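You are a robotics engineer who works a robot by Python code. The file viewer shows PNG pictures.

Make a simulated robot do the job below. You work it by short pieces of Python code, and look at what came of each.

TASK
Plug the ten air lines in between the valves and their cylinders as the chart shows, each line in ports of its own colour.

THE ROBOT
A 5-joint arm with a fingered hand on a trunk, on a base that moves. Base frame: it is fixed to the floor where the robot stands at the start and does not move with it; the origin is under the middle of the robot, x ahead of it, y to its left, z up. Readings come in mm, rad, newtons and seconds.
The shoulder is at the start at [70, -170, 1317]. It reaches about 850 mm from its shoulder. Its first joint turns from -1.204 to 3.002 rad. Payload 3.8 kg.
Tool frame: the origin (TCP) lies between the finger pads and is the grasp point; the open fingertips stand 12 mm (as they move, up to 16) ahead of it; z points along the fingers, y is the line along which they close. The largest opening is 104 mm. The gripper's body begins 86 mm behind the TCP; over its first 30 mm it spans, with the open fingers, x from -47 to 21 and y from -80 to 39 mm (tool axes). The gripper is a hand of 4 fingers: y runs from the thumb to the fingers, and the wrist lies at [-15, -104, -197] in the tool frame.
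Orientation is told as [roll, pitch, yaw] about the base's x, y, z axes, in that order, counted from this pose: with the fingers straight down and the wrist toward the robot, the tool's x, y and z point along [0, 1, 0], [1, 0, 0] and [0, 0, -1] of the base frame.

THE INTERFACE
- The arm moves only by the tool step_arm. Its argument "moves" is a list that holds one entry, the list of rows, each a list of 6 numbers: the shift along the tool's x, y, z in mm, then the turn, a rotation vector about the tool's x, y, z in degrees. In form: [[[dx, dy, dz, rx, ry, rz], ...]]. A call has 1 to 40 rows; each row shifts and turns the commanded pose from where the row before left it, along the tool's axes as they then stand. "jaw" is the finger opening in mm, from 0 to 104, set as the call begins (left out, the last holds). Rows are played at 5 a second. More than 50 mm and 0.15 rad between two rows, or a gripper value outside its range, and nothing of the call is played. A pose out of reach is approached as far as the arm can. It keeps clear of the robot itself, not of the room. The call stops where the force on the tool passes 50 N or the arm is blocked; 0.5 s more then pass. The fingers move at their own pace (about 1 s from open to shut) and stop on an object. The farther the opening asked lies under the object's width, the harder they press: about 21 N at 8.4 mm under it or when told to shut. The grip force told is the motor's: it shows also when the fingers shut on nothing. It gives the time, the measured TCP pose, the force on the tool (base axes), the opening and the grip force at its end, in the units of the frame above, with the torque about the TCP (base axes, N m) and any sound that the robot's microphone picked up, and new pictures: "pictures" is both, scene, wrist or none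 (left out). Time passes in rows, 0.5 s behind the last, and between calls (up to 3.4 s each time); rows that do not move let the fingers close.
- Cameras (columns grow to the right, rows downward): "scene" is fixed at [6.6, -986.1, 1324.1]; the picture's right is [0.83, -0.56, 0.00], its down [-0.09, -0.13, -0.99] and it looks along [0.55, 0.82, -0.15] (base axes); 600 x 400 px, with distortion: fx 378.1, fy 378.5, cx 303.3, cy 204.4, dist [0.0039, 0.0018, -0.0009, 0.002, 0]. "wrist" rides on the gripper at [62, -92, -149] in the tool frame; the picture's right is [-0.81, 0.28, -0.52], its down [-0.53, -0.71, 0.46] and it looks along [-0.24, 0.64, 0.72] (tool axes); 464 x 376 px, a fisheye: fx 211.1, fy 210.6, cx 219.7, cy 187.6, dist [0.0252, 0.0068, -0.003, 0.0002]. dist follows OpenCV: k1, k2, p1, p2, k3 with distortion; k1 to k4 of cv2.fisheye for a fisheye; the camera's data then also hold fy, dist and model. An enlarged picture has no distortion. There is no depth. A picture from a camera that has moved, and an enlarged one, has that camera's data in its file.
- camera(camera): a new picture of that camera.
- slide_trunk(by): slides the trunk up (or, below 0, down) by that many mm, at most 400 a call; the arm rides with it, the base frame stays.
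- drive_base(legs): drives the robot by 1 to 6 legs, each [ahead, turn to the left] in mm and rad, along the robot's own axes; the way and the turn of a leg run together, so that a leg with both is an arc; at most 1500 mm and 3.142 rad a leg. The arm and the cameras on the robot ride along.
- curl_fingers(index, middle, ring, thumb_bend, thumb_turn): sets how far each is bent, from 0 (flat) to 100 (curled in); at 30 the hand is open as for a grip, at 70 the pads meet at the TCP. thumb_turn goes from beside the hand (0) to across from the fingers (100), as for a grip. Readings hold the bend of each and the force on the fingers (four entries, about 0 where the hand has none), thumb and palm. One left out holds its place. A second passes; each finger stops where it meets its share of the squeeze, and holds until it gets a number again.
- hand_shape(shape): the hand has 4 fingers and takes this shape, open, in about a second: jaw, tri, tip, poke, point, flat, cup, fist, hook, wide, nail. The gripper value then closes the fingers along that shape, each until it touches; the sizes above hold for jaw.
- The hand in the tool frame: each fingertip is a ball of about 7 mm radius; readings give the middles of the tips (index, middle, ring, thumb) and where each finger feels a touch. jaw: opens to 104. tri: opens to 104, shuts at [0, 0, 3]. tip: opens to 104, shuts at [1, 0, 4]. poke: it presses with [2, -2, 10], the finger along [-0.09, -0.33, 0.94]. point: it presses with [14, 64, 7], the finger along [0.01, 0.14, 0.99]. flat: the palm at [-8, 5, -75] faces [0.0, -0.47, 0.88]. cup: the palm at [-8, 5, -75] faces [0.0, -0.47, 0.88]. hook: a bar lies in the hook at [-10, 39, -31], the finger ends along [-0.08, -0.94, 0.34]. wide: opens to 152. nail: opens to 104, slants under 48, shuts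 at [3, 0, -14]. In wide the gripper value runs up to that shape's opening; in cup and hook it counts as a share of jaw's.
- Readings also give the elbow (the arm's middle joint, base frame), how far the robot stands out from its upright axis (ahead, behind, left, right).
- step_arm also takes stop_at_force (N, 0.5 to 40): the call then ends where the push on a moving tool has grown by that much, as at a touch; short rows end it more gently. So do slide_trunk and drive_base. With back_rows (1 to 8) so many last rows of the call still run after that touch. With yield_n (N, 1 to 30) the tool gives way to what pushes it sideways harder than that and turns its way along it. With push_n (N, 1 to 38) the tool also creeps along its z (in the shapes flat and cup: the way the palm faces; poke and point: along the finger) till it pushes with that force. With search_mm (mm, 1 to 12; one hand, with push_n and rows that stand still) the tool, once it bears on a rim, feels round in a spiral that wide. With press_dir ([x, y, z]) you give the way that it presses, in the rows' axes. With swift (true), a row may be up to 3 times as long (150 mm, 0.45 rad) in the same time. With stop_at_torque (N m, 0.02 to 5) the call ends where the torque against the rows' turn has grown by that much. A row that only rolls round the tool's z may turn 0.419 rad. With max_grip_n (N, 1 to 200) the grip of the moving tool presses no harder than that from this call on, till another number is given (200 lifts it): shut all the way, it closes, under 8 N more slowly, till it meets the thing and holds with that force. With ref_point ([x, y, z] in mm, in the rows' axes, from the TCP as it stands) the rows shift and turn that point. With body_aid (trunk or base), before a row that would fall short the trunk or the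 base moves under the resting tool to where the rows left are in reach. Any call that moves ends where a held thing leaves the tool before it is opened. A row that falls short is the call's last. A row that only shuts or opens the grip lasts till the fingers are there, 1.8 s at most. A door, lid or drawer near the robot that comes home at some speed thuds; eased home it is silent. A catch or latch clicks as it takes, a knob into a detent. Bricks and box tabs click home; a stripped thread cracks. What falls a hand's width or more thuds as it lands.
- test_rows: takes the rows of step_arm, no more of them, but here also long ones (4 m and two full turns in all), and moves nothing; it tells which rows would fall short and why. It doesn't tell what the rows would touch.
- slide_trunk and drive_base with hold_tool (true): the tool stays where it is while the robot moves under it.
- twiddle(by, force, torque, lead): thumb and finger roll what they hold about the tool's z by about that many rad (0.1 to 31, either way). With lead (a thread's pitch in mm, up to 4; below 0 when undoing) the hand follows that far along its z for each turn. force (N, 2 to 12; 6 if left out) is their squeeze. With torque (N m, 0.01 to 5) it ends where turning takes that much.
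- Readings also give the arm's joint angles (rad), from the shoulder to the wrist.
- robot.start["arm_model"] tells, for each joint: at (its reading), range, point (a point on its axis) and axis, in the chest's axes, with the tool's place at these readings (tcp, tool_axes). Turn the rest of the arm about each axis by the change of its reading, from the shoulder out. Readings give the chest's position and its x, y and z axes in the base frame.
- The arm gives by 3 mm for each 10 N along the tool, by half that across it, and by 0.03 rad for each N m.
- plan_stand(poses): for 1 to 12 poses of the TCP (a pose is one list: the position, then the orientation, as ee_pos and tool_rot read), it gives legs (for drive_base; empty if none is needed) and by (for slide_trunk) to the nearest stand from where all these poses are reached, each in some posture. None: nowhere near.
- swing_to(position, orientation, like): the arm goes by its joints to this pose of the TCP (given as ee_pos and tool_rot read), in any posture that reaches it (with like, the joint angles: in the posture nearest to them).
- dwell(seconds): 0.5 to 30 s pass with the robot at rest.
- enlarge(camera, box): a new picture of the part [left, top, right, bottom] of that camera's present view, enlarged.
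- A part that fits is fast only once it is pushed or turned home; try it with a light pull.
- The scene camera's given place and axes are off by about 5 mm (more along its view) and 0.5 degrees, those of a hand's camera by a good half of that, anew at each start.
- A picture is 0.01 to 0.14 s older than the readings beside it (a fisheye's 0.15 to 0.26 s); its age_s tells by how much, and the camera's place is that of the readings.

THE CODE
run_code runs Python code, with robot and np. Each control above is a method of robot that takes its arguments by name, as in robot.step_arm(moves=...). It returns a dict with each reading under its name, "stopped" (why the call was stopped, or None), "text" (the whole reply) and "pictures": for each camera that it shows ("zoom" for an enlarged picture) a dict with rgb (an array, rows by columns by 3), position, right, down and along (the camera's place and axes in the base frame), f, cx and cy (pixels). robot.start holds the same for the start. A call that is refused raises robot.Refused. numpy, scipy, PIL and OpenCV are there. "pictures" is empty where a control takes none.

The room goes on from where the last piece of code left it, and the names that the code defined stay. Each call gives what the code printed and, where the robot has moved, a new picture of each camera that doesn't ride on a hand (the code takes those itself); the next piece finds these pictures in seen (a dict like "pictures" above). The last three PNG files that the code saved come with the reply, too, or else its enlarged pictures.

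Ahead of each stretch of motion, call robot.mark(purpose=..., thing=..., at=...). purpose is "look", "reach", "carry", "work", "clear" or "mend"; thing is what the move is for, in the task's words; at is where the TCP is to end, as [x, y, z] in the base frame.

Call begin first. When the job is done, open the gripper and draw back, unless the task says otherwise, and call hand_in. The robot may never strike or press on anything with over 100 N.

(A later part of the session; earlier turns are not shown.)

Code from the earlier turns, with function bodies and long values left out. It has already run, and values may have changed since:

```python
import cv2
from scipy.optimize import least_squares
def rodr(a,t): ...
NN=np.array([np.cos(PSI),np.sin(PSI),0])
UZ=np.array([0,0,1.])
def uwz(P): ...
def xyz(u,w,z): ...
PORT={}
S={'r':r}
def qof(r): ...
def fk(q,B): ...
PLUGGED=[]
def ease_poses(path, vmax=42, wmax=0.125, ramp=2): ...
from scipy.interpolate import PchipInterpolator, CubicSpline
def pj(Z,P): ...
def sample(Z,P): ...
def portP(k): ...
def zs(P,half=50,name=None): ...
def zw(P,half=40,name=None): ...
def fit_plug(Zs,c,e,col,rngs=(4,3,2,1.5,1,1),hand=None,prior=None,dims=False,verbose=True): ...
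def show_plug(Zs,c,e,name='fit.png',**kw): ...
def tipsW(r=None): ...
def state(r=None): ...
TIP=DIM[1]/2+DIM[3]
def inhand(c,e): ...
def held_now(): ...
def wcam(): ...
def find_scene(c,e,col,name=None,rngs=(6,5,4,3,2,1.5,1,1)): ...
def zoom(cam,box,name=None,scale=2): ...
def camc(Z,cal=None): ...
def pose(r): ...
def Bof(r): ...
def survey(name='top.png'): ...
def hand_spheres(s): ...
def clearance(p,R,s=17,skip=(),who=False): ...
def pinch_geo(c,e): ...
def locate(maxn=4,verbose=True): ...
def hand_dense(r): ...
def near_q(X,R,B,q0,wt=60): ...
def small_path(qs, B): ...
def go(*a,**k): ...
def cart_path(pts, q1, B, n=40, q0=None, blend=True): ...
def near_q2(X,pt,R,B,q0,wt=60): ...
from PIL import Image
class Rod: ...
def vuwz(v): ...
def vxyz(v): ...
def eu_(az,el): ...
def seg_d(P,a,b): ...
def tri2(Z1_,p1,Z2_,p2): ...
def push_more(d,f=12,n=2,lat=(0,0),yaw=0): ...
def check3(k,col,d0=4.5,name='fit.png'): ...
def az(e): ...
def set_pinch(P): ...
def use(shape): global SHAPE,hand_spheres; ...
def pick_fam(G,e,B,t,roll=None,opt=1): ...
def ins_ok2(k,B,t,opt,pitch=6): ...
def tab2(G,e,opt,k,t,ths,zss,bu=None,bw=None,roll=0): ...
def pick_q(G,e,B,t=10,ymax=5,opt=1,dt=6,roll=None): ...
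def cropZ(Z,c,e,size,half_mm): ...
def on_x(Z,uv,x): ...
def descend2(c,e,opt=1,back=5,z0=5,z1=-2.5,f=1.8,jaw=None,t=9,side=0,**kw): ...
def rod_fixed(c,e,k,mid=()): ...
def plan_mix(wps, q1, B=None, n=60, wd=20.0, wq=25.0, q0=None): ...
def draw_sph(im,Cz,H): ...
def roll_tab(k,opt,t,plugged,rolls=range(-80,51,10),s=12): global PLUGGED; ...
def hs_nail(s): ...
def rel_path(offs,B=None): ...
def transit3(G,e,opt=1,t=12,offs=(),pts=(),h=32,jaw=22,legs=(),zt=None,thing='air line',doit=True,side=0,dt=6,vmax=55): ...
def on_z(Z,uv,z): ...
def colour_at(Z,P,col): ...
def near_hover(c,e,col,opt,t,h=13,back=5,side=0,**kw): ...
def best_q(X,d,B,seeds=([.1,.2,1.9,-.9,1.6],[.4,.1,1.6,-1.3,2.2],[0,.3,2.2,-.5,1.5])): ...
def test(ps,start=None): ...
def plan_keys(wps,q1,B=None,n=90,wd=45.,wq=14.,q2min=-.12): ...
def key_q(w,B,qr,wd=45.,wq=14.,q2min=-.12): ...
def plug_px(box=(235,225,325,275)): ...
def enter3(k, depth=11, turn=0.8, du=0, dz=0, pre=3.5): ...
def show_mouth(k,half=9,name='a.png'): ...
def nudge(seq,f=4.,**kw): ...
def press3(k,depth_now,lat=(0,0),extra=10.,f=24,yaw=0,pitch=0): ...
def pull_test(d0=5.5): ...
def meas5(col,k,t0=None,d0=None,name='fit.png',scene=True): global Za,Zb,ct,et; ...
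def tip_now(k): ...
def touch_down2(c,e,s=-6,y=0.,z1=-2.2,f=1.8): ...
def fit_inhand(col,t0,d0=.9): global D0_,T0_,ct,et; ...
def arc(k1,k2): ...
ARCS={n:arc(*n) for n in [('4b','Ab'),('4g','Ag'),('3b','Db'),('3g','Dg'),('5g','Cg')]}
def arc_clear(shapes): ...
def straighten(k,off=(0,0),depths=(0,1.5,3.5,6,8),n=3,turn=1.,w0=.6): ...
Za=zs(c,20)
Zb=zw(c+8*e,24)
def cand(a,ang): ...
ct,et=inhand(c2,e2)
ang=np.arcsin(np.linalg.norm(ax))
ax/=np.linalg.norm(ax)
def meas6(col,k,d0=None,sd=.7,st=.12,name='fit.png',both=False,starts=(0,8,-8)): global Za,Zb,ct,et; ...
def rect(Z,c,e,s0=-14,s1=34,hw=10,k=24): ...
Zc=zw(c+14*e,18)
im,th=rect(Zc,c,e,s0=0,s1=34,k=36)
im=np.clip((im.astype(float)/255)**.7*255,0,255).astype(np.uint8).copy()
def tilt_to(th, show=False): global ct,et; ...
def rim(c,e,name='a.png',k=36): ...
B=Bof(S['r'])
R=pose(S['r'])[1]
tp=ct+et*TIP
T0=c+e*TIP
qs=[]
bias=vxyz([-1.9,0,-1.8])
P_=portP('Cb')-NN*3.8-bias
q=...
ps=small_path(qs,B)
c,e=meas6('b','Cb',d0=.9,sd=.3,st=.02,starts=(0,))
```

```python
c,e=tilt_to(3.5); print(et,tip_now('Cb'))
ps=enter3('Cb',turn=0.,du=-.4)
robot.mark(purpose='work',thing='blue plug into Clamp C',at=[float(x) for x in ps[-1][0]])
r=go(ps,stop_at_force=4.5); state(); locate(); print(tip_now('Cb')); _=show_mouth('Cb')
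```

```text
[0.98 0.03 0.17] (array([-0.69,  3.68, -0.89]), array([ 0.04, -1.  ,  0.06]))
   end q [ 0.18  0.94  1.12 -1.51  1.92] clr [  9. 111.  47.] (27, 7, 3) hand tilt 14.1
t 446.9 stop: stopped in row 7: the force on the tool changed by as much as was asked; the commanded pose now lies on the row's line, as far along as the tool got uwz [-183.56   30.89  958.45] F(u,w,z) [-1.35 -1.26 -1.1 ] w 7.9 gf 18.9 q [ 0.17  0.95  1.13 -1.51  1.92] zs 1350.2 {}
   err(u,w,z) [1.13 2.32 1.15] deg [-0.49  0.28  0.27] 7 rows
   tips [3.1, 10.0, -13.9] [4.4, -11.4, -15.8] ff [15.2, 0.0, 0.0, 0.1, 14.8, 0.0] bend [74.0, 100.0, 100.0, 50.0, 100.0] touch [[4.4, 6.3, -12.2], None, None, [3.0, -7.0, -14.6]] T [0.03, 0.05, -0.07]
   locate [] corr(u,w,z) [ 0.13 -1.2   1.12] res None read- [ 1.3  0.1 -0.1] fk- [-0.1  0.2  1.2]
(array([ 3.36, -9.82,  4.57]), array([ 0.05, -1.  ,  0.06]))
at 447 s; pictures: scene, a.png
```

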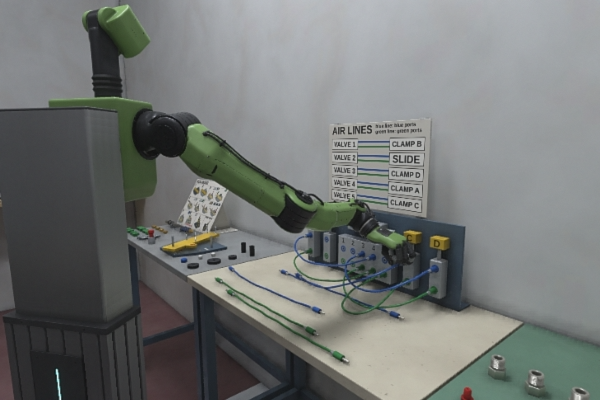

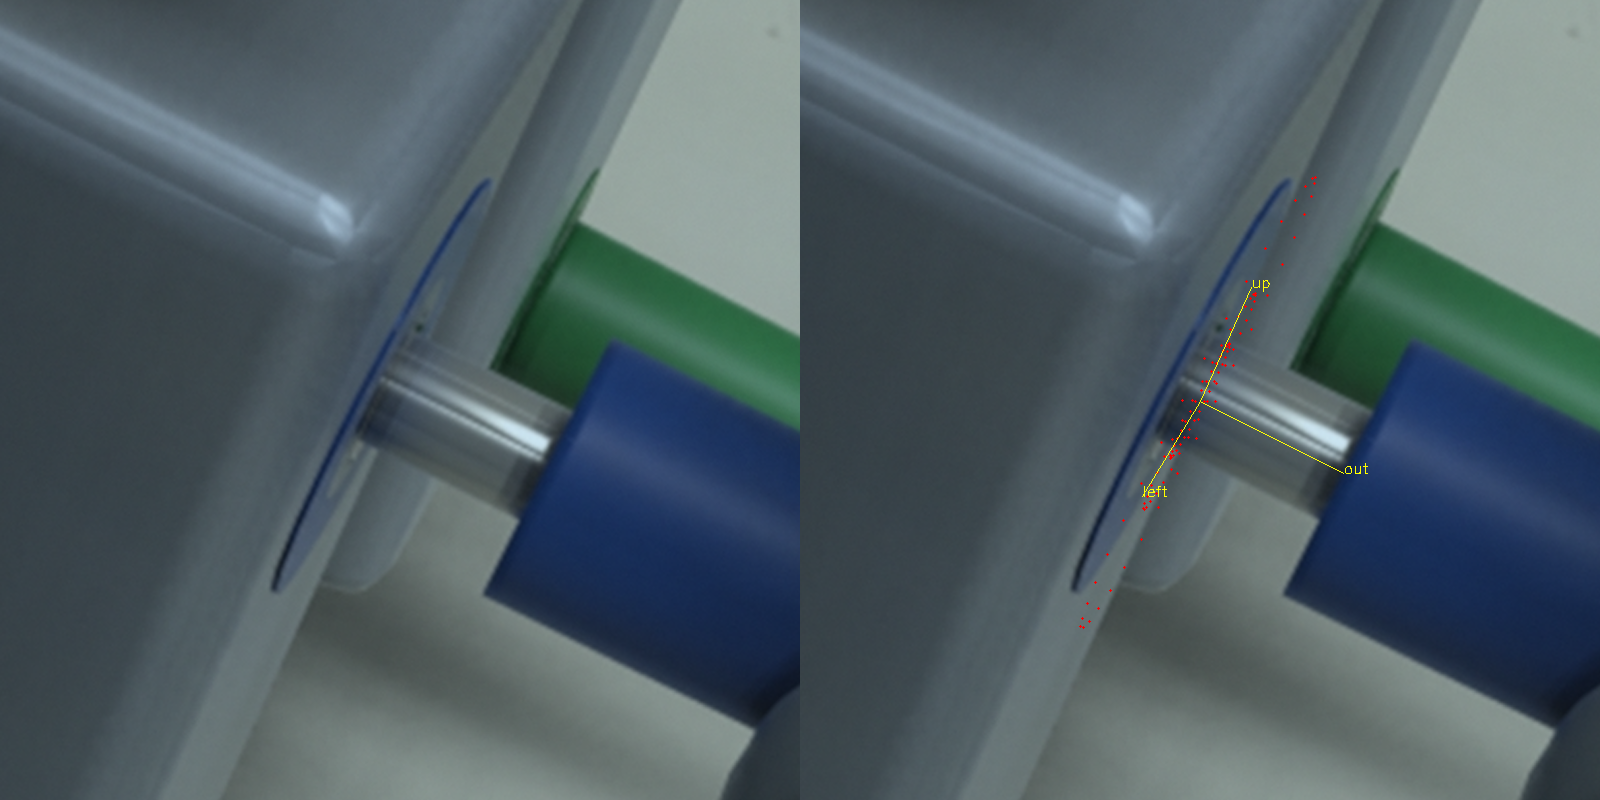

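```python
r=press3('Cb',8.8,lat=(.2,.3),extra=9.5,yaw=1.5,pitch=1.5)
```

```text
end q [ 0.22  0.94  1.06 -1.42  1.88] clr [  8. 114.  49.] (1, 7, 2) hand tilt 15.6
t 448.5 stop: None uwz [-184.28   17.38  958.46] F(u,w,z) [-1.76 13.27 -1.3 ] w 8.1 gf 20.8 q [ 0.21  0.94  1.07 -1.43  1.9 ] zs 1351.7 {'heard': 'snap'}
   err(u,w,z) [-1.52  7.2  -1.33] deg [-0.11 -0.24 -0.39] 6 rows
   tips [4.4, 10.2, -13.7] [-0.3, -11.9, -16.2] ff [19.7, 0.0, 0.0, 0.0, 18.6, 0.0] bend [74.0, 100.0, 100.0, 50.0, 100.0] touch [[5.7, 6.4, -11.5], None, None, [-0.8, -8.0, -14.9]] T [0.09, -0.19, -0.08]
snap
at 449 s; pictures: scene
```

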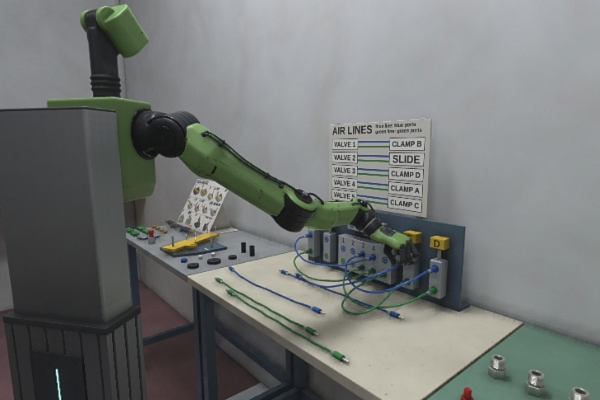

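```python
r=pull_test(); _=show_mouth('Cb',half=14,name='b.png'); Zs=survey()
```

```text
t 449.5 stop: None uwz [-183.61   20.58  959.42] F(u,w,z) [-0.34 -7.71 -0.8 ] w 7.4 gf 21.1 q [ 0.16  0.95  1.13 -1.46  1.93] zs 1349.7 {}
   err(u,w,z) [ 1.58 -8.96  1.26] deg [0.13 0.22 0.62] 3 rows
   tips [4.5, 10.0, -13.3] [4.1, -12.1, -16.6] ff [17.6, 0.0, 0.0, 0.0, 16.1, 0.0] bend [74.0, 100.0, 100.0, 50.0, 100.0] touch [[4.9, 5.7, -10.9], None, None, [2.9, -7.9, -14.3]] T [0.02, 0.11, -0.05]
   locate ['Sg'] corr(u,w,z) [-0.18 -0.06  0.64] res 0.01 read- [ 0.2  1.8 -0.1] fk- [1.8 1.2 0.8]
at 450 s; pictures: scene, b.png, top.png
```

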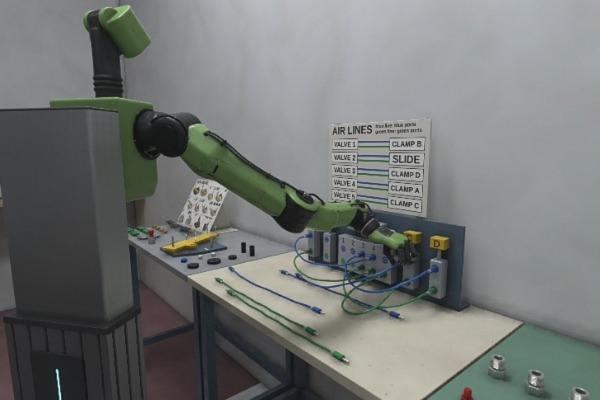

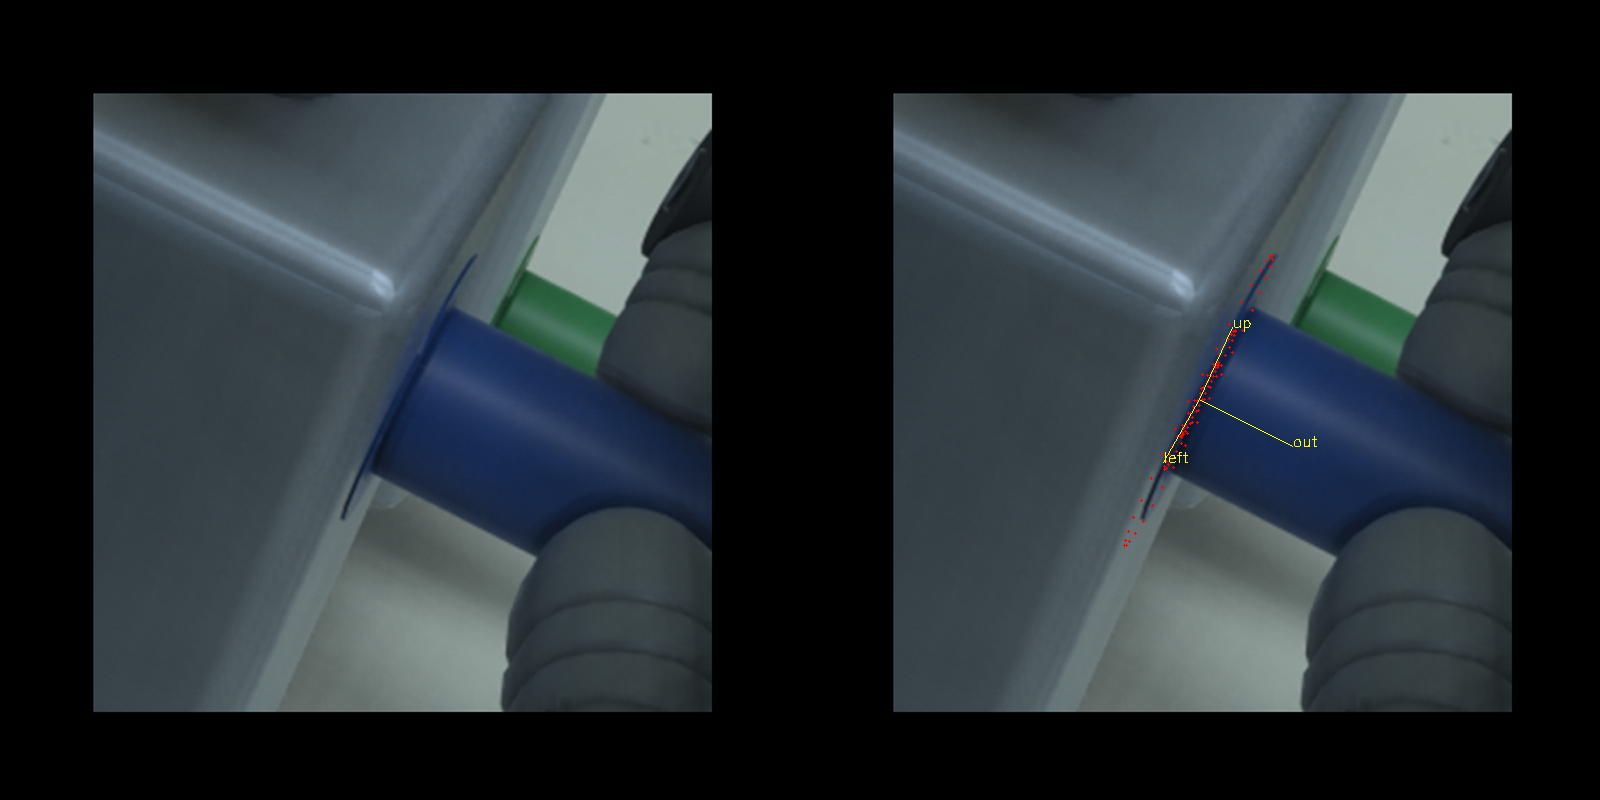

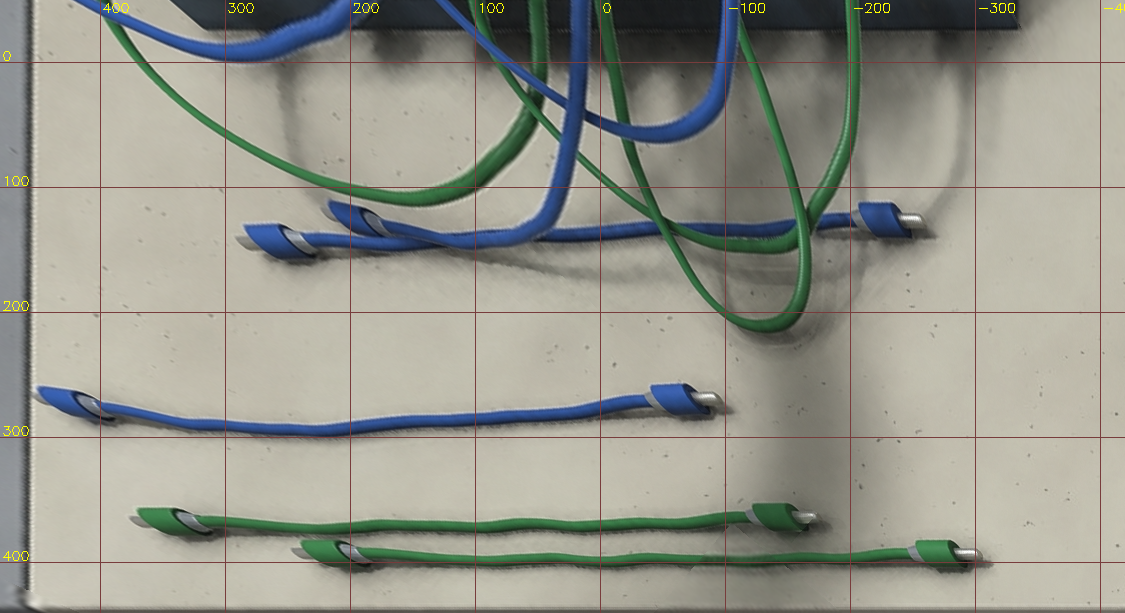

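```python
PLUGGED.append('Cb')
Wp=robot.camera(camera='wrist')['pictures']['wrist']; Image.fromarray(Wp['rgb']).resize((928,752),Image.BICUBIC).save('b.png')
Zh=zoom('scene',[275,235,425,334]); Image.fromarray(Zh['rgb']).resize((1500,990),Image.BICUBIC).save('a.png')
c2,e2,Z=find_scene(xyz(195,124,856.1),vxyz(eu_(-25,0)),'b',name='fit.png'); print(az(e2))
```

```text
fit c [718.02 104.29 856.09] uwz [185.88 130.81 856.09] e(u,w,z) [0.965, -0.261, -0.035] n [47] med 0.04 sd [0.48 0.8  0.3  0.34 0.31]
-15.2
at 450 s; pictures: b.png, a.png, fit.png
```

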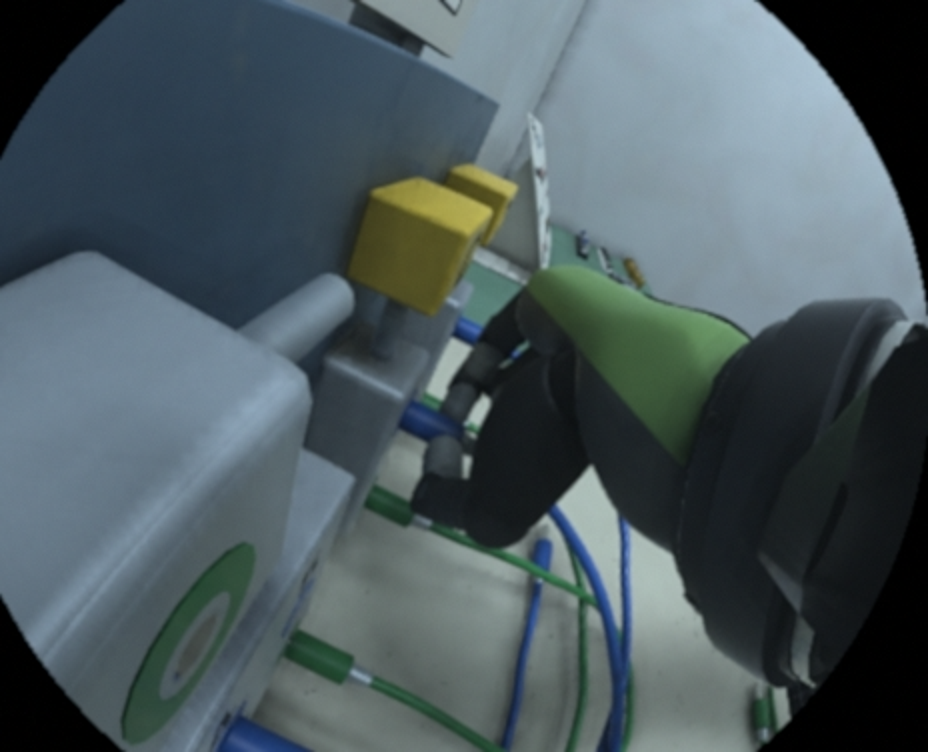

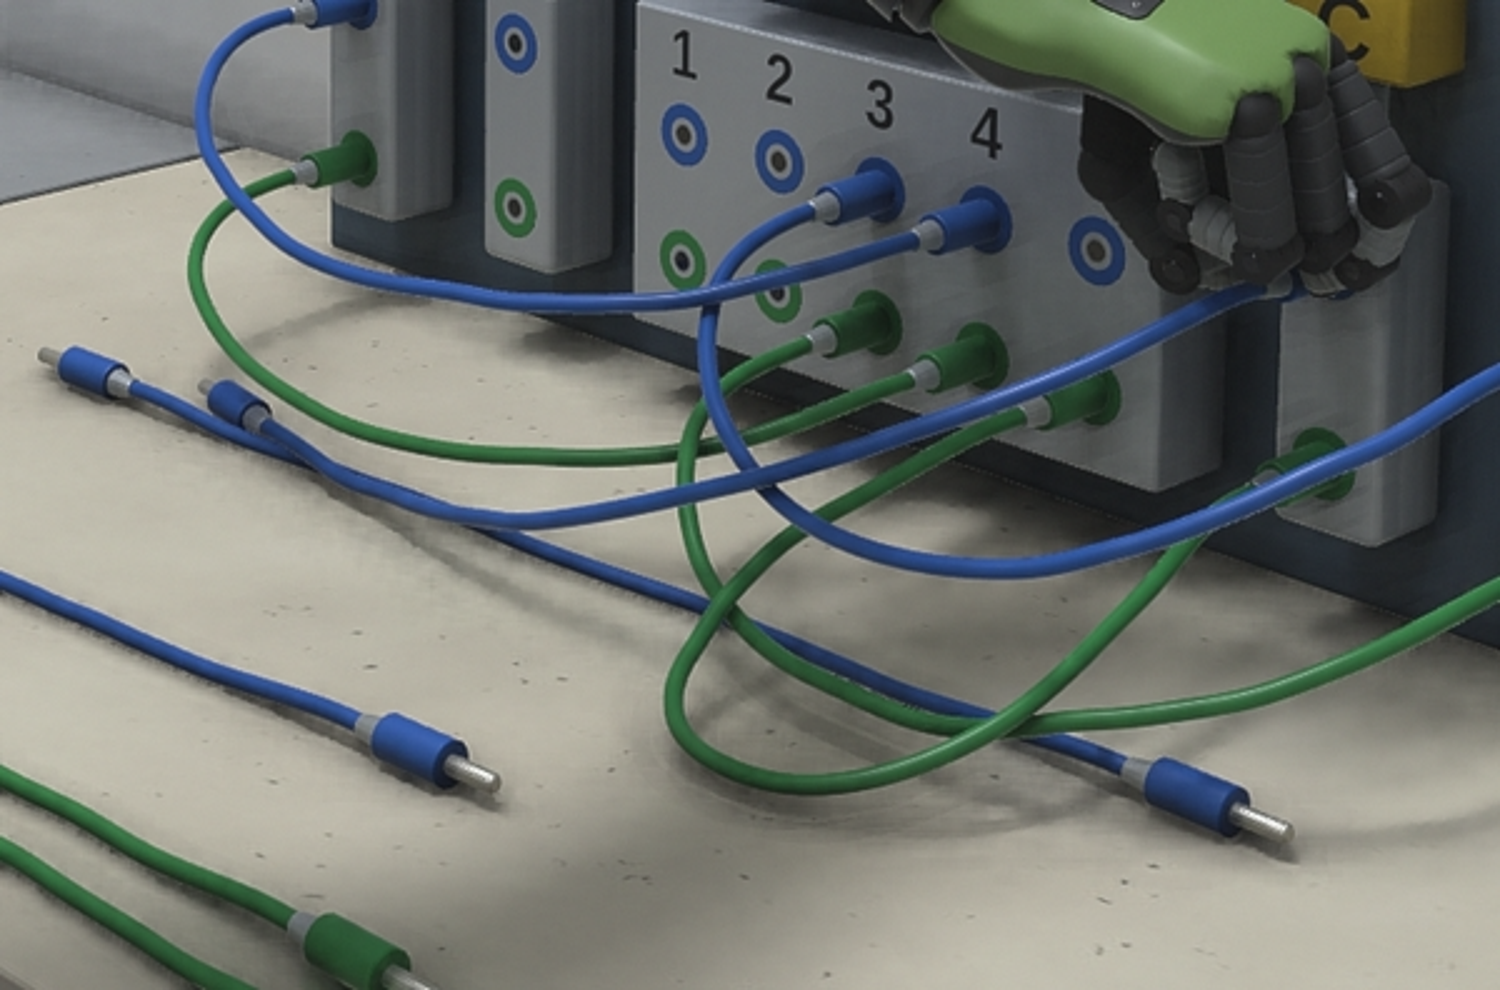

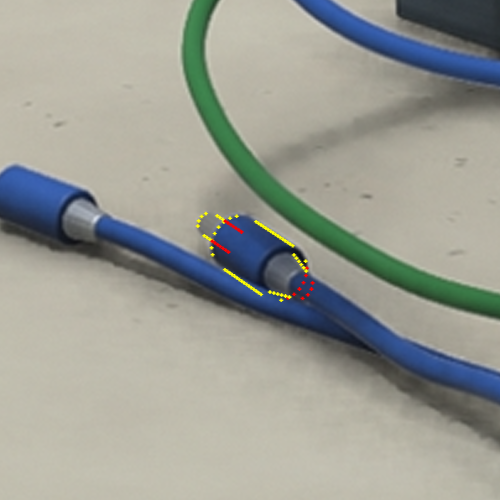

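```python
px=np.array([(270,425),(330,470),(420,503),(520,520),(640,503),(770,472),(900,435),(1000,400),(1100,358),(1200,312),(1260,293)],float)*Zh['rgb'].shape[1]/1500
def fit_hose(Z,px,x0,l,fix,wb=1.):
    n=len(x0); fr=[i for i in range(n) if i not in fix]
    def res(v):
        x=x0.copy(); x[fr]=v.reshape(-1,3); d=np.diff(x,axis=0); L=np.linalg.norm(d,axis=1); t=d/L[:,None]; k=np.diff(t,axis=0)
        uv=np.array([pj(Z,xyz(*p)) for p in x]); a=uv[:-1]; b=uv[1:]-a; out=[]
        for p in px:
            f=np.clip(((p-a)*b).sum(1)/(b*b).sum(1),0,1); D=np.linalg.norm(a+b*f[:,None]-p,axis=1); out.append(D.min())
        return np.r_[(L-l)*2,k.ravel()*5*wb,np.diff(k,axis=0).ravel()*15*wb,np.array(out)*1.,np.minimum(x[:,2]-852,0)]
    s=least_squares(res,x0[fr].ravel(),max_nfev=40); x=x0.copy(); x[fr]=s.x.reshape(-1,3); return x,s.cost
cf,ef=uwz(c2),vuwz(e2)
ro=Rod([(-180,13,970.5),(-178,60,968),(-150,125,955),(-90,165,930),(0,176,893),(90,160,863),cf-ef*24,cf],EI=3.5e6)
x0=ro.x.copy(); x0[0]=(-180,13,970.5); x0[1]=(-180,37,970.5); x0[-3]=cf-ef*24; x0[-2]=cf; x0[-1]=cf+ef*13
HX,cost=fit_hose(Zh,px,x0,ro.l,[0,1,25,26,27]); print(cost)
for i,p in enumerate(HX): print(i,np.round(p).astype(int).tolist(),end='; ')
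im=Wp['rgb'].copy(); im=cv2.resize(im,None,fx=2,fy=2,interpolation=cv2.INTER_CUBIC); Wc=wcam()
for p in HX: uv=pj(Wc,xyz(*p))*2+.5; cv2.circle(im,(int(uv[0]),int(uv[1])),2,(255,0,0),-1)
Image.fromarray(im).save('b.png')
```

```text
8.486643852869621
0 [-180, 13, 970]; 1 [-180, 37, 970]; 2 [-178, 55, 968]; 3 [-174, 72, 964]; 4 [-167, 88, 959]; 5 [-159, 102, 952]; 6 [-148, 115, 945]; 7 [-136, 127, 938]; 8 [-123, 137, 931]; 9 [-109, 145, 924]; 10 [-94, 152, 917]; 11 [-78, 158, 910]; 12 [-62, 162, 903]; 13 [-46, 164, 895]; 14 [-29, 166, 888]; 15 [-12, 167, 882]; 16 [5, 167, 876]; 17 [22, 165, 872]; 18 [40, 163, 868]; 19 [58, 161, 865]; 20 [75, 158, 863]; 21 [93, 155, 861]; 22 [110, 151, 859]; 23 [128, 147, 858]; 24 [145, 142, 857]; 25 [163, 137, 857]; 26 [186, 131, 856]; 27 [198, 127, 856];
at 450 s; pictures: b.png
```

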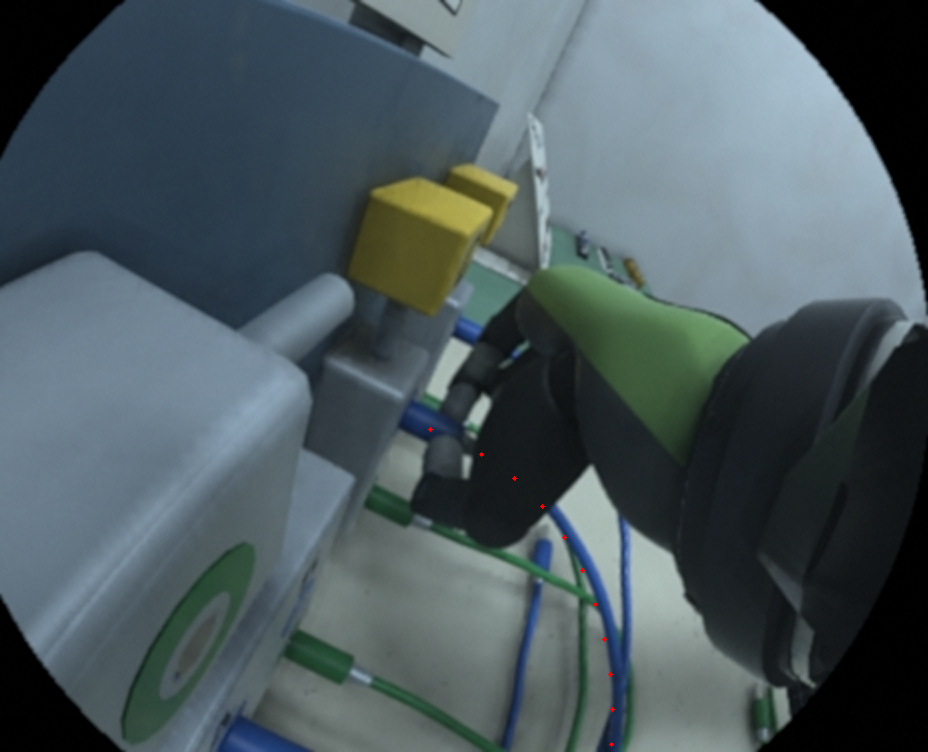

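```python
class Rod2(Rod):
    def __init__(s,x,EI=3.5e6,W=300.,mu=.6):
        # x: nodes from the pinch to the plug's middle and front; the first segment is the pinch
        x=np.array(x,float); n=s.n=len(x); s.x=x; s.l=np.r_[24.,np.full(n-4,433/24),24.,13.]; s.EI=EI; s.mu=mu; s.ff=False
        s.m=np.r_[0,9,np.full(n-5,18.),9+W*.2,W*.4,W*.4]; s.r=np.r_[3,3,np.full(n-5,3.),5,7,7]; D=np.zeros((n-2,n)); k=np.zeros(n-2)
        for i in range(1,n-1):
            D[i-1,i-1]=1/s.l[i-1]; D[i-1,i]=-1/s.l[i-1]-1/s.l[i]; D[i-1,i+1]=1/s.l[i]; k[i-1]=EI/18*(2 if i in (1,n-3) else 30 if i==n-2 else 1)
        s.D=D; s.k=k; s.K=np.kron(D.T@(D*k[:,None]),np.eye(3)); s.N=s.m.copy()
def sim_hose(j,W,n=50):
    d0=HX[j+1]-HX[j-1]; d0/=np.linalg.norm(d0); ro=Rod2([HX[j]-24*d0]+list(HX[j:])); K=np.array([np.r_[HX[j],np.degrees(np.arctan2(d0[1],d0[0])),np.degrees(np.arcsin(d0[2]))]]+list(W),float)
    d=np.r_[0,np.cumsum(np.linalg.norm(np.diff(K,axis=0),axis=1))]; f=PchipInterpolator(d/d[-1],K); sh=[]
    for i,s_ in enumerate(np.linspace(0,1,n)):
        k=f(s_); d_=eu_(*k[3:5]); ro.step(k[:3]-24*d_,-d_,it=20); sh.append(ro.x.copy())
        if i%4==0 or i==n-1: print('  ',np.round(k).astype(int).tolist(),'near',int(np.linalg.norm(k[:3]-HX[1])),'/',(j-1)*18,'far',ro.far(),'front z',int(ro.x[-1][2]))
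    arc_clear(sh[n//6:]); return f
f_=sim_hose(17,[(0,210,900,0,-12),(-10,228,960,0,-5),(5,222,1005,0,0),(5,220,975,2,-5),(-18,212,895,5,-14)])
f_=sim_hose(18,[(20,205,895,0,-10),(15,228,950,0,-3),(25,222,990,0,0),(20,220,960,2,-5),(0,212,885,5,-12)])
```

```text
[22, 165, 872, -5, -13] near 259 / 288 far ([186, 131, 856], -15) front z 856
   [12, 187, 881, -2, -13] near 259 / 288 far ([171, 143, 857], -21) front z 855
   [3, 204, 893, 0, -12] near 259 / 288 far ([159, 158, 858], -24) front z 855
   [-3, 215, 909, 0, -11] near 258 / 288 far ([151, 171, 860], -23) front z 855
   [-7, 223, 931, 0, -9] near 257 / 288 far ([141, 189, 862], -19) front z 856
   [-10, 228, 955, 0, -6] near 256 / 288 far ([128, 213, 865], -10) front z 856
   [-5, 226, 981, 0, -3] near 257 / 288 far ([120, 227, 877], 0) front z 865
   [4, 223, 1003, 0, 0] near 263 / 288 far ([132, 223, 903], 0) front z 892
   [5, 221, 993, 1, -2] near 261 / 288 far ([131, 223, 889], 0) front z 878
   [5, 219, 967, 2, -6] near 259 / 288 far ([134, 224, 866], 2) front z 856
   [1, 217, 944, 3, -9] near 256 / 288 far ([147, 225, 864], 2) front z 855
   [-6, 215, 922, 4, -12] near 253 / 288 far ([150, 225, 861], 3) front z 855
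   [-15, 213, 900, 5, -14] near 250 / 288 far ([147, 225, 859], 4) front z 855
   [-18, 212, 895, 5, -14] near 250 / 288 far ([146, 225, 858], 4) front z 855
   arcs 4bAb:72@22 4gAg:26@0 3bDb:68@40 3gDg:64@41 5gCg:64@41
   [40, 163, 868, -7, -10] near 273 / 306 far ([186, 131, 856], -15) front z 855
   [30, 183, 877, -3, -10] near 272 / 306 far ([173, 144, 857], -21) front z 855
   [22, 199, 889, 0, -10] near 271 / 306 far ([163, 159, 858], -22) front z 855
   [19, 211, 903, 0, -9] near 272 / 306 far ([157, 174, 860], -22) front z 855
   [16, 222, 923, 0, -7] near 273 / 306 far ([150, 198, 863], -15) front z 856
   [15, 228, 945, 0, -4] near 274 / 306 far ([140, 220, 866], -5) front z 857
   [18, 226, 969, 0, -1] near 274 / 306 far ([140, 226, 888], 0) front z 878
   [25, 222, 989, 0, 0] near 276 / 306 far ([148, 222, 910], 0) front z 900
   [23, 221, 976, 1, -2] near 273 / 306 far ([144, 223, 894], 0) front z 884
   [18, 219, 952, 2, -6] near 270 / 306 far ([137, 224, 866], 2) front z 856
   [14, 217, 931, 3, -8] near 267 / 306 far ([146, 225, 863], 2) front z 855
   [8, 215, 911, 4, -10] near 265 / 306 far ([149, 225, 861], 3) front z 855
   [2, 213, 890, 5, -12] near 265 / 306 far ([148, 225, 858], 4) front z 855
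   [0, 212, 885, 5, -12] near 265 / 306 far ([147, 224, 858], 4) front z 855
   arcs 4bAb:72@23 4gAg:27@0 3bDb:80@37 3gDg:70@41 5gCg:72@41
at 450 s; pictures: none, as the robot has not moved
```

```python
print('hose'); tab2(xyz(22,165,872),vxyz(eu_(-5,0)),1,None,12,[15,20,25,30,35,43],[1300,1350,1400])
print('plug'); tab2(xyz(147,224,856),vxyz(eu_(4,0)),1,'5b',15,[10,15,20,25,30,35,43],[1300,1350,1400])
roll_tab('5b',1,15,[],rolls=range(-10,60,5))
```

```text
hose
None t 12                     1300                     1350                     1400
th  15                    y-19|                    y-17|                    y-16|
th  20                    y-23|                    y-20|                    y-18|
th  25                    y-28|                    y-24|                    y-20|
th  30                    y-33|                    y-28|                    y-23|
th  35                       .|                    y-33|                    y-25|
th  43                       .|                       .|                    y-32|
plug
5b t 15                     1300                     1350                     1400
th  10     y -7|r29 e0.5 c14/10                   y -8|.                   y -9|.
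th  15     y -9|r25 e0.7 c12/10     y-10|r26 e0.5 c12/10                   y-10|.
th  20       y-12|r21 e0.9 c9/9      y-11|r21 e0.7 c9/10                   y-11|.
th  25       y-14|r16 e1.0 c6/7       y-13|r17 e0.9 c7/7       y-12|r18 e0.6 c7/8
th  30       y-16|r11 e1.1 c3/4       y-14|r12 e0.9 c4/4       y-12|r14 e0.8 c5/5
th  35       y-18|r5 e1.1 c-0/0        y-15|r6 e1.0 c1/1        y-13|r8 e0.8 c2/2
th  43     y-22|r-6 e1.2 c-4/-4     y-16|r-4 e1.1 c-3/-3     y-12|r-0 e0.9 c-2/-2
5b A 15 [] -10:1/-5 -5:9/-4 0:9/-2 5:9/-0 10:9/3 15:9/6 20:9/9 25:9/12 30:9/15 35:9/15 40:9/9 45:9/4 50:9/0 55:9/-1
at 450 s; pictures: none, as the robot has not moved
```

```python
Gh=xyz(22,166,873); eh=vxyz(eu_(-5,0))
for t in (-12,-6,0,6): tab2(Gh,eh,1,None,t,[18,22],[1350])
print(Bof(S['r']))
transit3(Gh,eh,1,0,offs=[(-4,5,19),(-8,22,50)],pts=[(-130,130,1040),(-70,160,1010)],h=60,jaw=26,legs=[(0,np.radians(21)-Bof(S['r'])[2])],doit=False,dt=3)
```

```text
None t -12                     1350
th  18                    y 14|
th  22                    y 11|
None t -6                     1350
th  18                    y  5|
th  22                    y  2|
None t 0                     1350
th  18                    y -4|
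th  22                    y -7|
None t 6                     1350
th  18                    y-12|
th  22                    y-15|
[ 106.33   31.34    0.76 1348.91]
   pick t -2.0 yaw -3.3 [ 0.12  0.3   1.65 -1.19  0.44] base [180. 747.] 21.0
    [[-180, 22, 974], [-184, 27, 992], [-187, 34, 1009], [-188, 44, 1023]]
min clr wall 12 table 112 plugs 3
    [[-188, 44, 1023], [-144, 116, 1039], [-80, 158, 1014], [-7, 163, 988], [70, 162, 965], [153, 158, 946], [242, 151, 934], [254, 149, 933]]
min clr wall 36 table 78 plugs 35
sweep clr [90. 78. 61.] from [251. 148. 919.] to [ 19. 166. 919.]
   Q [-0.25  0.32  1.3  -1.96  0.44] [ 0.15  1.11  1.96 -1.39  1.96] elbow z 1035
at 450 s; pictures: none, as the robot has not moved
```

```python
for t in (-18,-12,-6): tab2(Gh,eh,1,None,t,[43],[1349])
for a_ in (4,-5): tab2(xyz(147,224,856),vxyz(eu_(a_,0)),1,None,13,[43],[1349])
transit3(Gh,eh,1,-14,offs=[(-4,5,19),(-8,22,50)],pts=[(-140,110,1035),(-60,165,1010)],h=55,jaw=26,doit=False,dt=5)
B=Bof(S['r']); tt,y,qp=pick_q(Gh+UZ,eh,B,-14,dt=5); q=qp; R=fk(qp,B)[1]; print(np.round(np.array([vuwz(R[:,i]) for i in range(3)]),2))
for X in [(22,166,873),(0,210,900),(-10,228,960),(0,222,990),(-18,212,895)]:
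    q=near_q(xyz(*X),R,B,q); p_,R_=fk(q,B); d_=vuwz(R_@(R.T@vxyz(eu_(-5,-13)))); print(X,q,np.round(np.degrees([np.arctan2(d_[1],d_[0]),np.arcsin(d_[2])])))
H=hand_spheres(26); C=np.array([uwz(x) for x in fk(qp,B)[0]+H[:,:3]@R.T])
for n,x in ARCS.items(): print(n,np.round((np.linalg.norm(C[:,None]-x[None],axis=2)-H[:,3:4]).min(),1))
```

```text
None t -18                     1349
th  43                    y -3|
None t -12                     1349
th  43                    y-22|
None t -6                     1349
th  43                       .|
None t 13                     1349
th  43                    y-15|
None t 13                     1349
th  43                    y -6|
   pick t -18.0 yaw -3.9 [-0.22  0.72  1.78 -1.37  0.93] base [180. 747.] 43.3
    [[-180, 22, 974], [-184, 27, 992], [-187, 34, 1009], [-188, 44, 1023]]
min clr wall 12 table 112 plugs 3
    [[-188, 44, 1023], [-161, 85, 1033], [-129, 120, 1034], [-89, 153, 1023], [-51, 166, 1005], [-16, 168, 975], [18, 166, 934], [22, 166, 928]]
min clr wall 36 table 74 plugs 35
sweep clr [110.  74.  77.] from [ 15. 166. 916.] to [ 15. 166. 916.]
   Q [-0.25  0.8   1.3  -1.96  0.96] [ 0.08  1.07  2.02 -1.53  1.96] elbow z 1111
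[[ 0.94 -0.15 -0.31]
 [-0.15 -0.99  0.  ]
 [-0.31  0.05 -0.95]]
(22, 166, 873) [-0.22  0.72  1.78 -1.37  0.93] [ -5. -13.]
(0, 210, 900) [-0.43  0.85  2.   -1.44  1.12] [ -6. -14.]
(-10, 228, 960) [-0.56  1.05  2.22 -1.6   1.31] [ -7. -17.]
(0, 222, 990) [-0.47  1.03  2.27 -1.75  1.23] [ -9. -20.]
(-18, 212, 895) [-0.49  0.9   1.98 -1.38  1.19] [ -6. -15.]
('4b', 'Ab') -2.5
('4g', 'Ag') 3.3
('3b', 'Db') 23.8
('3g', 'Dg') 24.8
('5g', 'Cg') 64.3
at 450 s; pictures: none, as the robot has not moved
```

```python
transit3(Gh,eh,1,-17,offs=[(-4,5,19),(-8,22,50)],pts=[(-140,110,1035),(-60,165,1010)],h=50,jaw=26,dt=3,thing='hose of the blue air line')
Zh=zoom('scene',[275,235,425,334]); Zw=zw(Gh,90)
def over(Z,X,col=(255,0,0),k=2):
    im=cv2.resize(Z['rgb'],None,fx=k,fy=k,interpolation=cv2.INTER_CUBIC)
    for p in X: uv=(pj(Z,xyz(*p))+.5)*k; cv2.circle(im,(int(uv[0]),int(uv[1])),2,col,-1)
    for p in tipsW(): uv=(pj(Z,p)+.5)*k; cv2.circle(im,(int(uv[0]),int(uv[1])),3,(255,0,255),-1)
    return im
Image.fromarray(over(Zh,HX)).save('a.png'); Image.fromarray(over(Zw,HX)).save('b.png')
```

```text
pick t -19.0 yaw -0.6 [-0.23  0.73  1.79 -1.34  0.89] base [180. 747.] 43.3
    [[-180, 22, 974], [-184, 27, 992], [-187, 34, 1009], [-188, 44, 1023]]
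min clr wall 12 table 112 plugs 3
    [[-188, 44, 1023], [-161, 86, 1033], [-129, 121, 1034], [-88, 154, 1022], [-49, 166, 1004], [-15, 168, 972], [18, 166, 929], [22, 166, 923]]
min clr wall 36 table 69 plugs 35
sweep clr [110.  69.  78.] from [ 15. 166. 911.] to [ 15. 166. 911.]
   Q [-0.27  0.8   1.3  -1.96  0.92] [ 0.08  1.07  2.02 -1.49  1.96] elbow z 1113
t 452.3 stop: None uwz [-194.47   47.75 1009.53] F(u,w,z) [-0.96 -0.5   0.8 ] w 26.4 gf 0.1 q [ 0.07  1.04  1.3  -1.67  1.97] zs 1350.6 {}
   err(u,w,z) [-1.06  4.92 -1.04] deg [ 0.06 -0.17 -0.34] 5 rows
t 455.5 stop: None uwz [ 17.68 169.52 911.5 ] F(u,w,z) [-0.3   0.94 -0.1 ] w 26.4 gf 0.1 q [-0.24  0.8   1.94 -1.49  0.92] zs 1350.6 {}
   err(u,w,z) [ 2.44 -0.5   0.26] deg [ 0.2   0.18 -0.02] 11 rows
   locate ['1b', '2b', '2g', '1g'] corr(u,w,z) [-0.38  0.27  1.13] res 0.11 read- [ 0.1  1.4 -0.9] fk- [1.3 1.5 0.8]
at 456 s; pictures: scene, a.png, b.png
```

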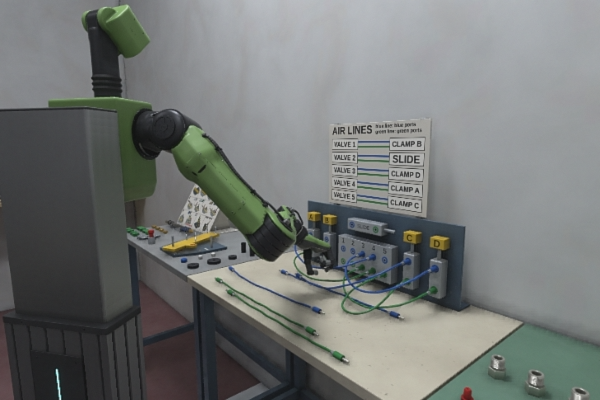

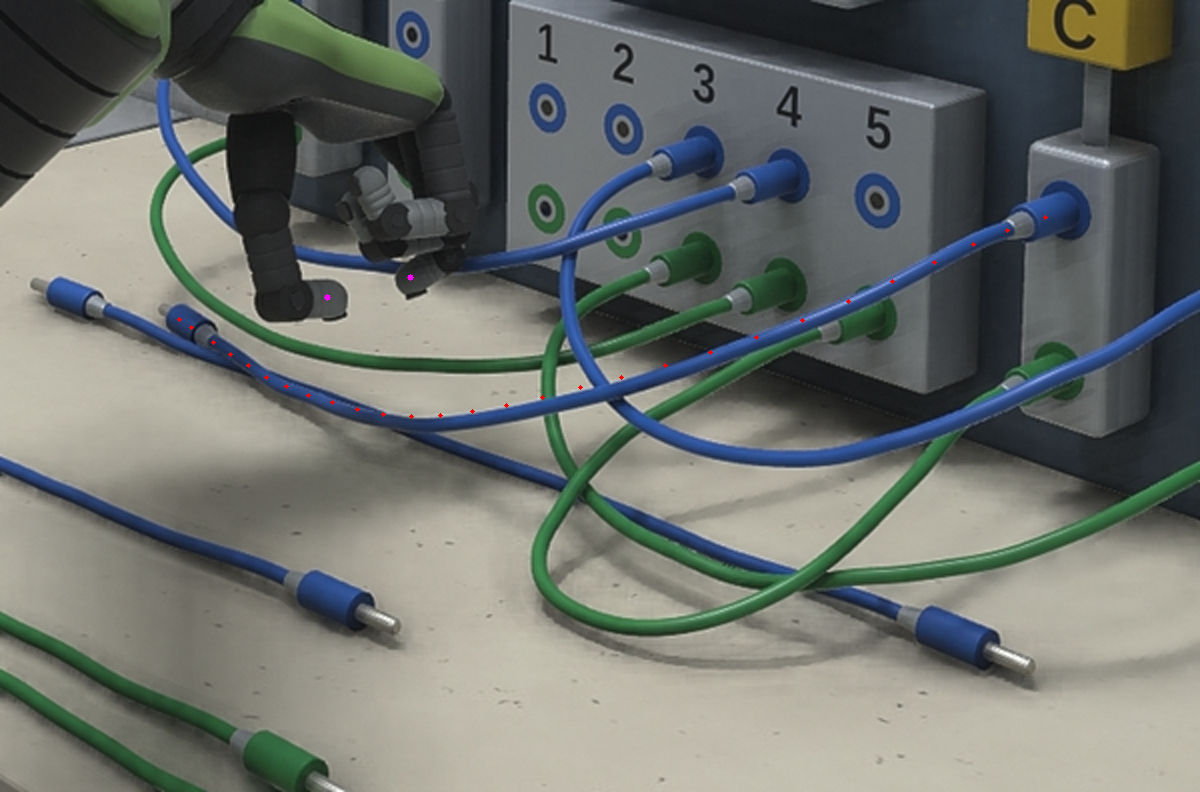

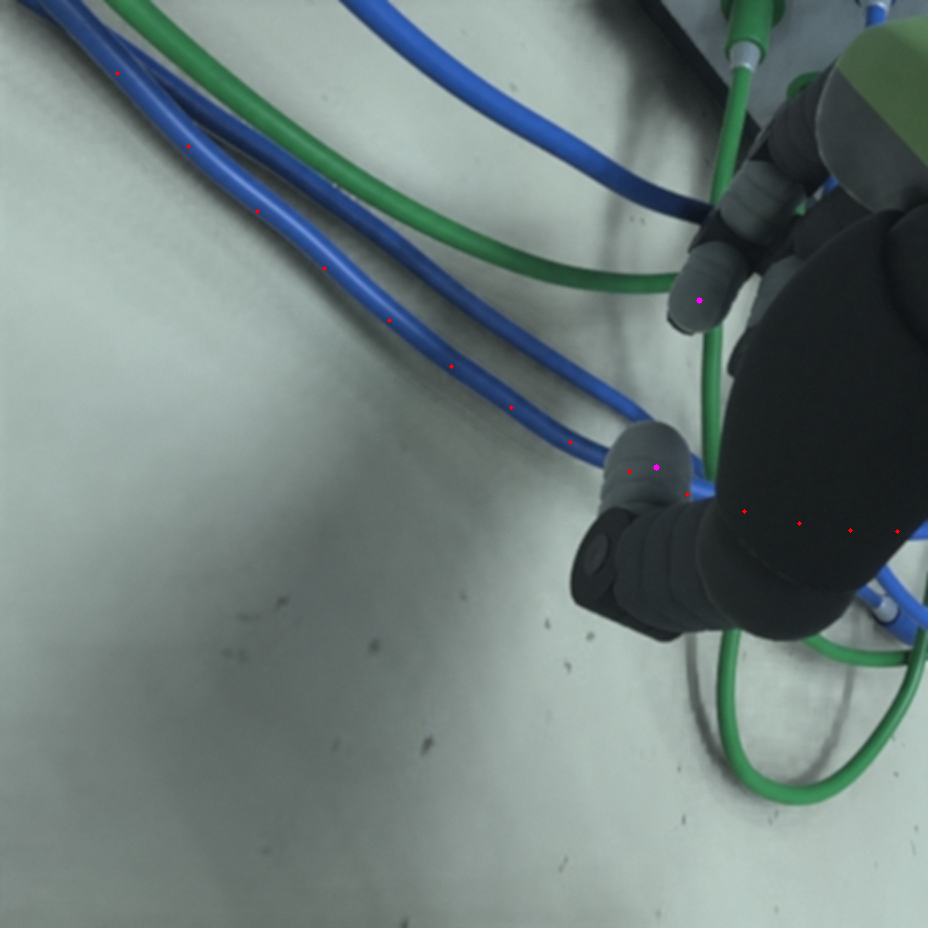

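```python
B=Bof(S['r']); Gh=xyz(22,165,869.5); tt,y,qp=pick_q(Gh,eh,B,-18,dt=2); pt=np.array(S['r']['fingertips'])[[0,3]].mean(0); qh=near_q2(Gh,pt,fk(qp,B)[1],B,qp)
ps=ease_poses(cart_path([Gh+UZ*22],qh,B),vmax=14,wmax=.08,ramp=1)
robot.mark(purpose='mend',thing='hose of the blue air line, to draw its plug from under the arcs',at=[float(x) for x in ps[-1][0]])
r=go(ps,stop_at_force=5); locate(); print(np.round([uwz(x) for x in tipsW()],1))
if r['stopped'] is None:
    r=go([pose(S['r'])]*4,jaw=0,max_grip_n=8); state(); locate()
Zh=zs(Gh,40); Zw=zw(Gh,60); Image.fromarray(over(Zh,HX)).save('a.png'); Image.fromarray(over(Zw,HX)).save('b.png')
```

```text
t 458.2 stop: None uwz [ 14.73 161.46 857.26] F(u,w,z) [ 0.1  -0.01  2.1 ] w 26.5 gf 0.2 q [-0.23  0.73  1.76 -1.28  0.86] zs 1350.7 {}
   err(u,w,z) [ 0.35 -3.36  0.75] deg [ 0.22 -0.27  0.17] 6 rows
   locate ['1g', '2g', '1b', '2b'] corr(u,w,z) [-1.71  0.88  0.04] res 0.11 read- [0.1 1.6 0.2] fk- [1.3 3.5 0.7]
[[ 17.5 140.8 870.2]
 [ 21.4 183.4 871.2]]
t 460.5 stop: None uwz [ 15.34 162.06 853.98] F(u,w,z) [1.01 1.   0.  ] w 0.0 gf 8.3 q [-0.23  0.72  1.75 -1.28  0.86] zs 1350.6 {}
   err(u,w,z) [ 2.55 -0.43 -3.43] deg [-0.01  0.12  0.07] 4 rows
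   tips [3.9, 4.0, -12.9] [3.0, -11.1, -13.5] ff [0.0, 0.1, 0.0, 0.1, 0.0, 0.0] bend [76.0, 97.0, 99.0, 50.0, 100.0] touch None T [0.01, 0.0, 0.01]
   locate ['1g', '2g', '1b', '2b'] corr(u,w,z) [-1.73  0.44  1.45] res 0.06 read- [0.9 1.5 1.9] fk- [1.5 2.5 1.4]
at 461 s; pictures: scene, a.png, b.png
```

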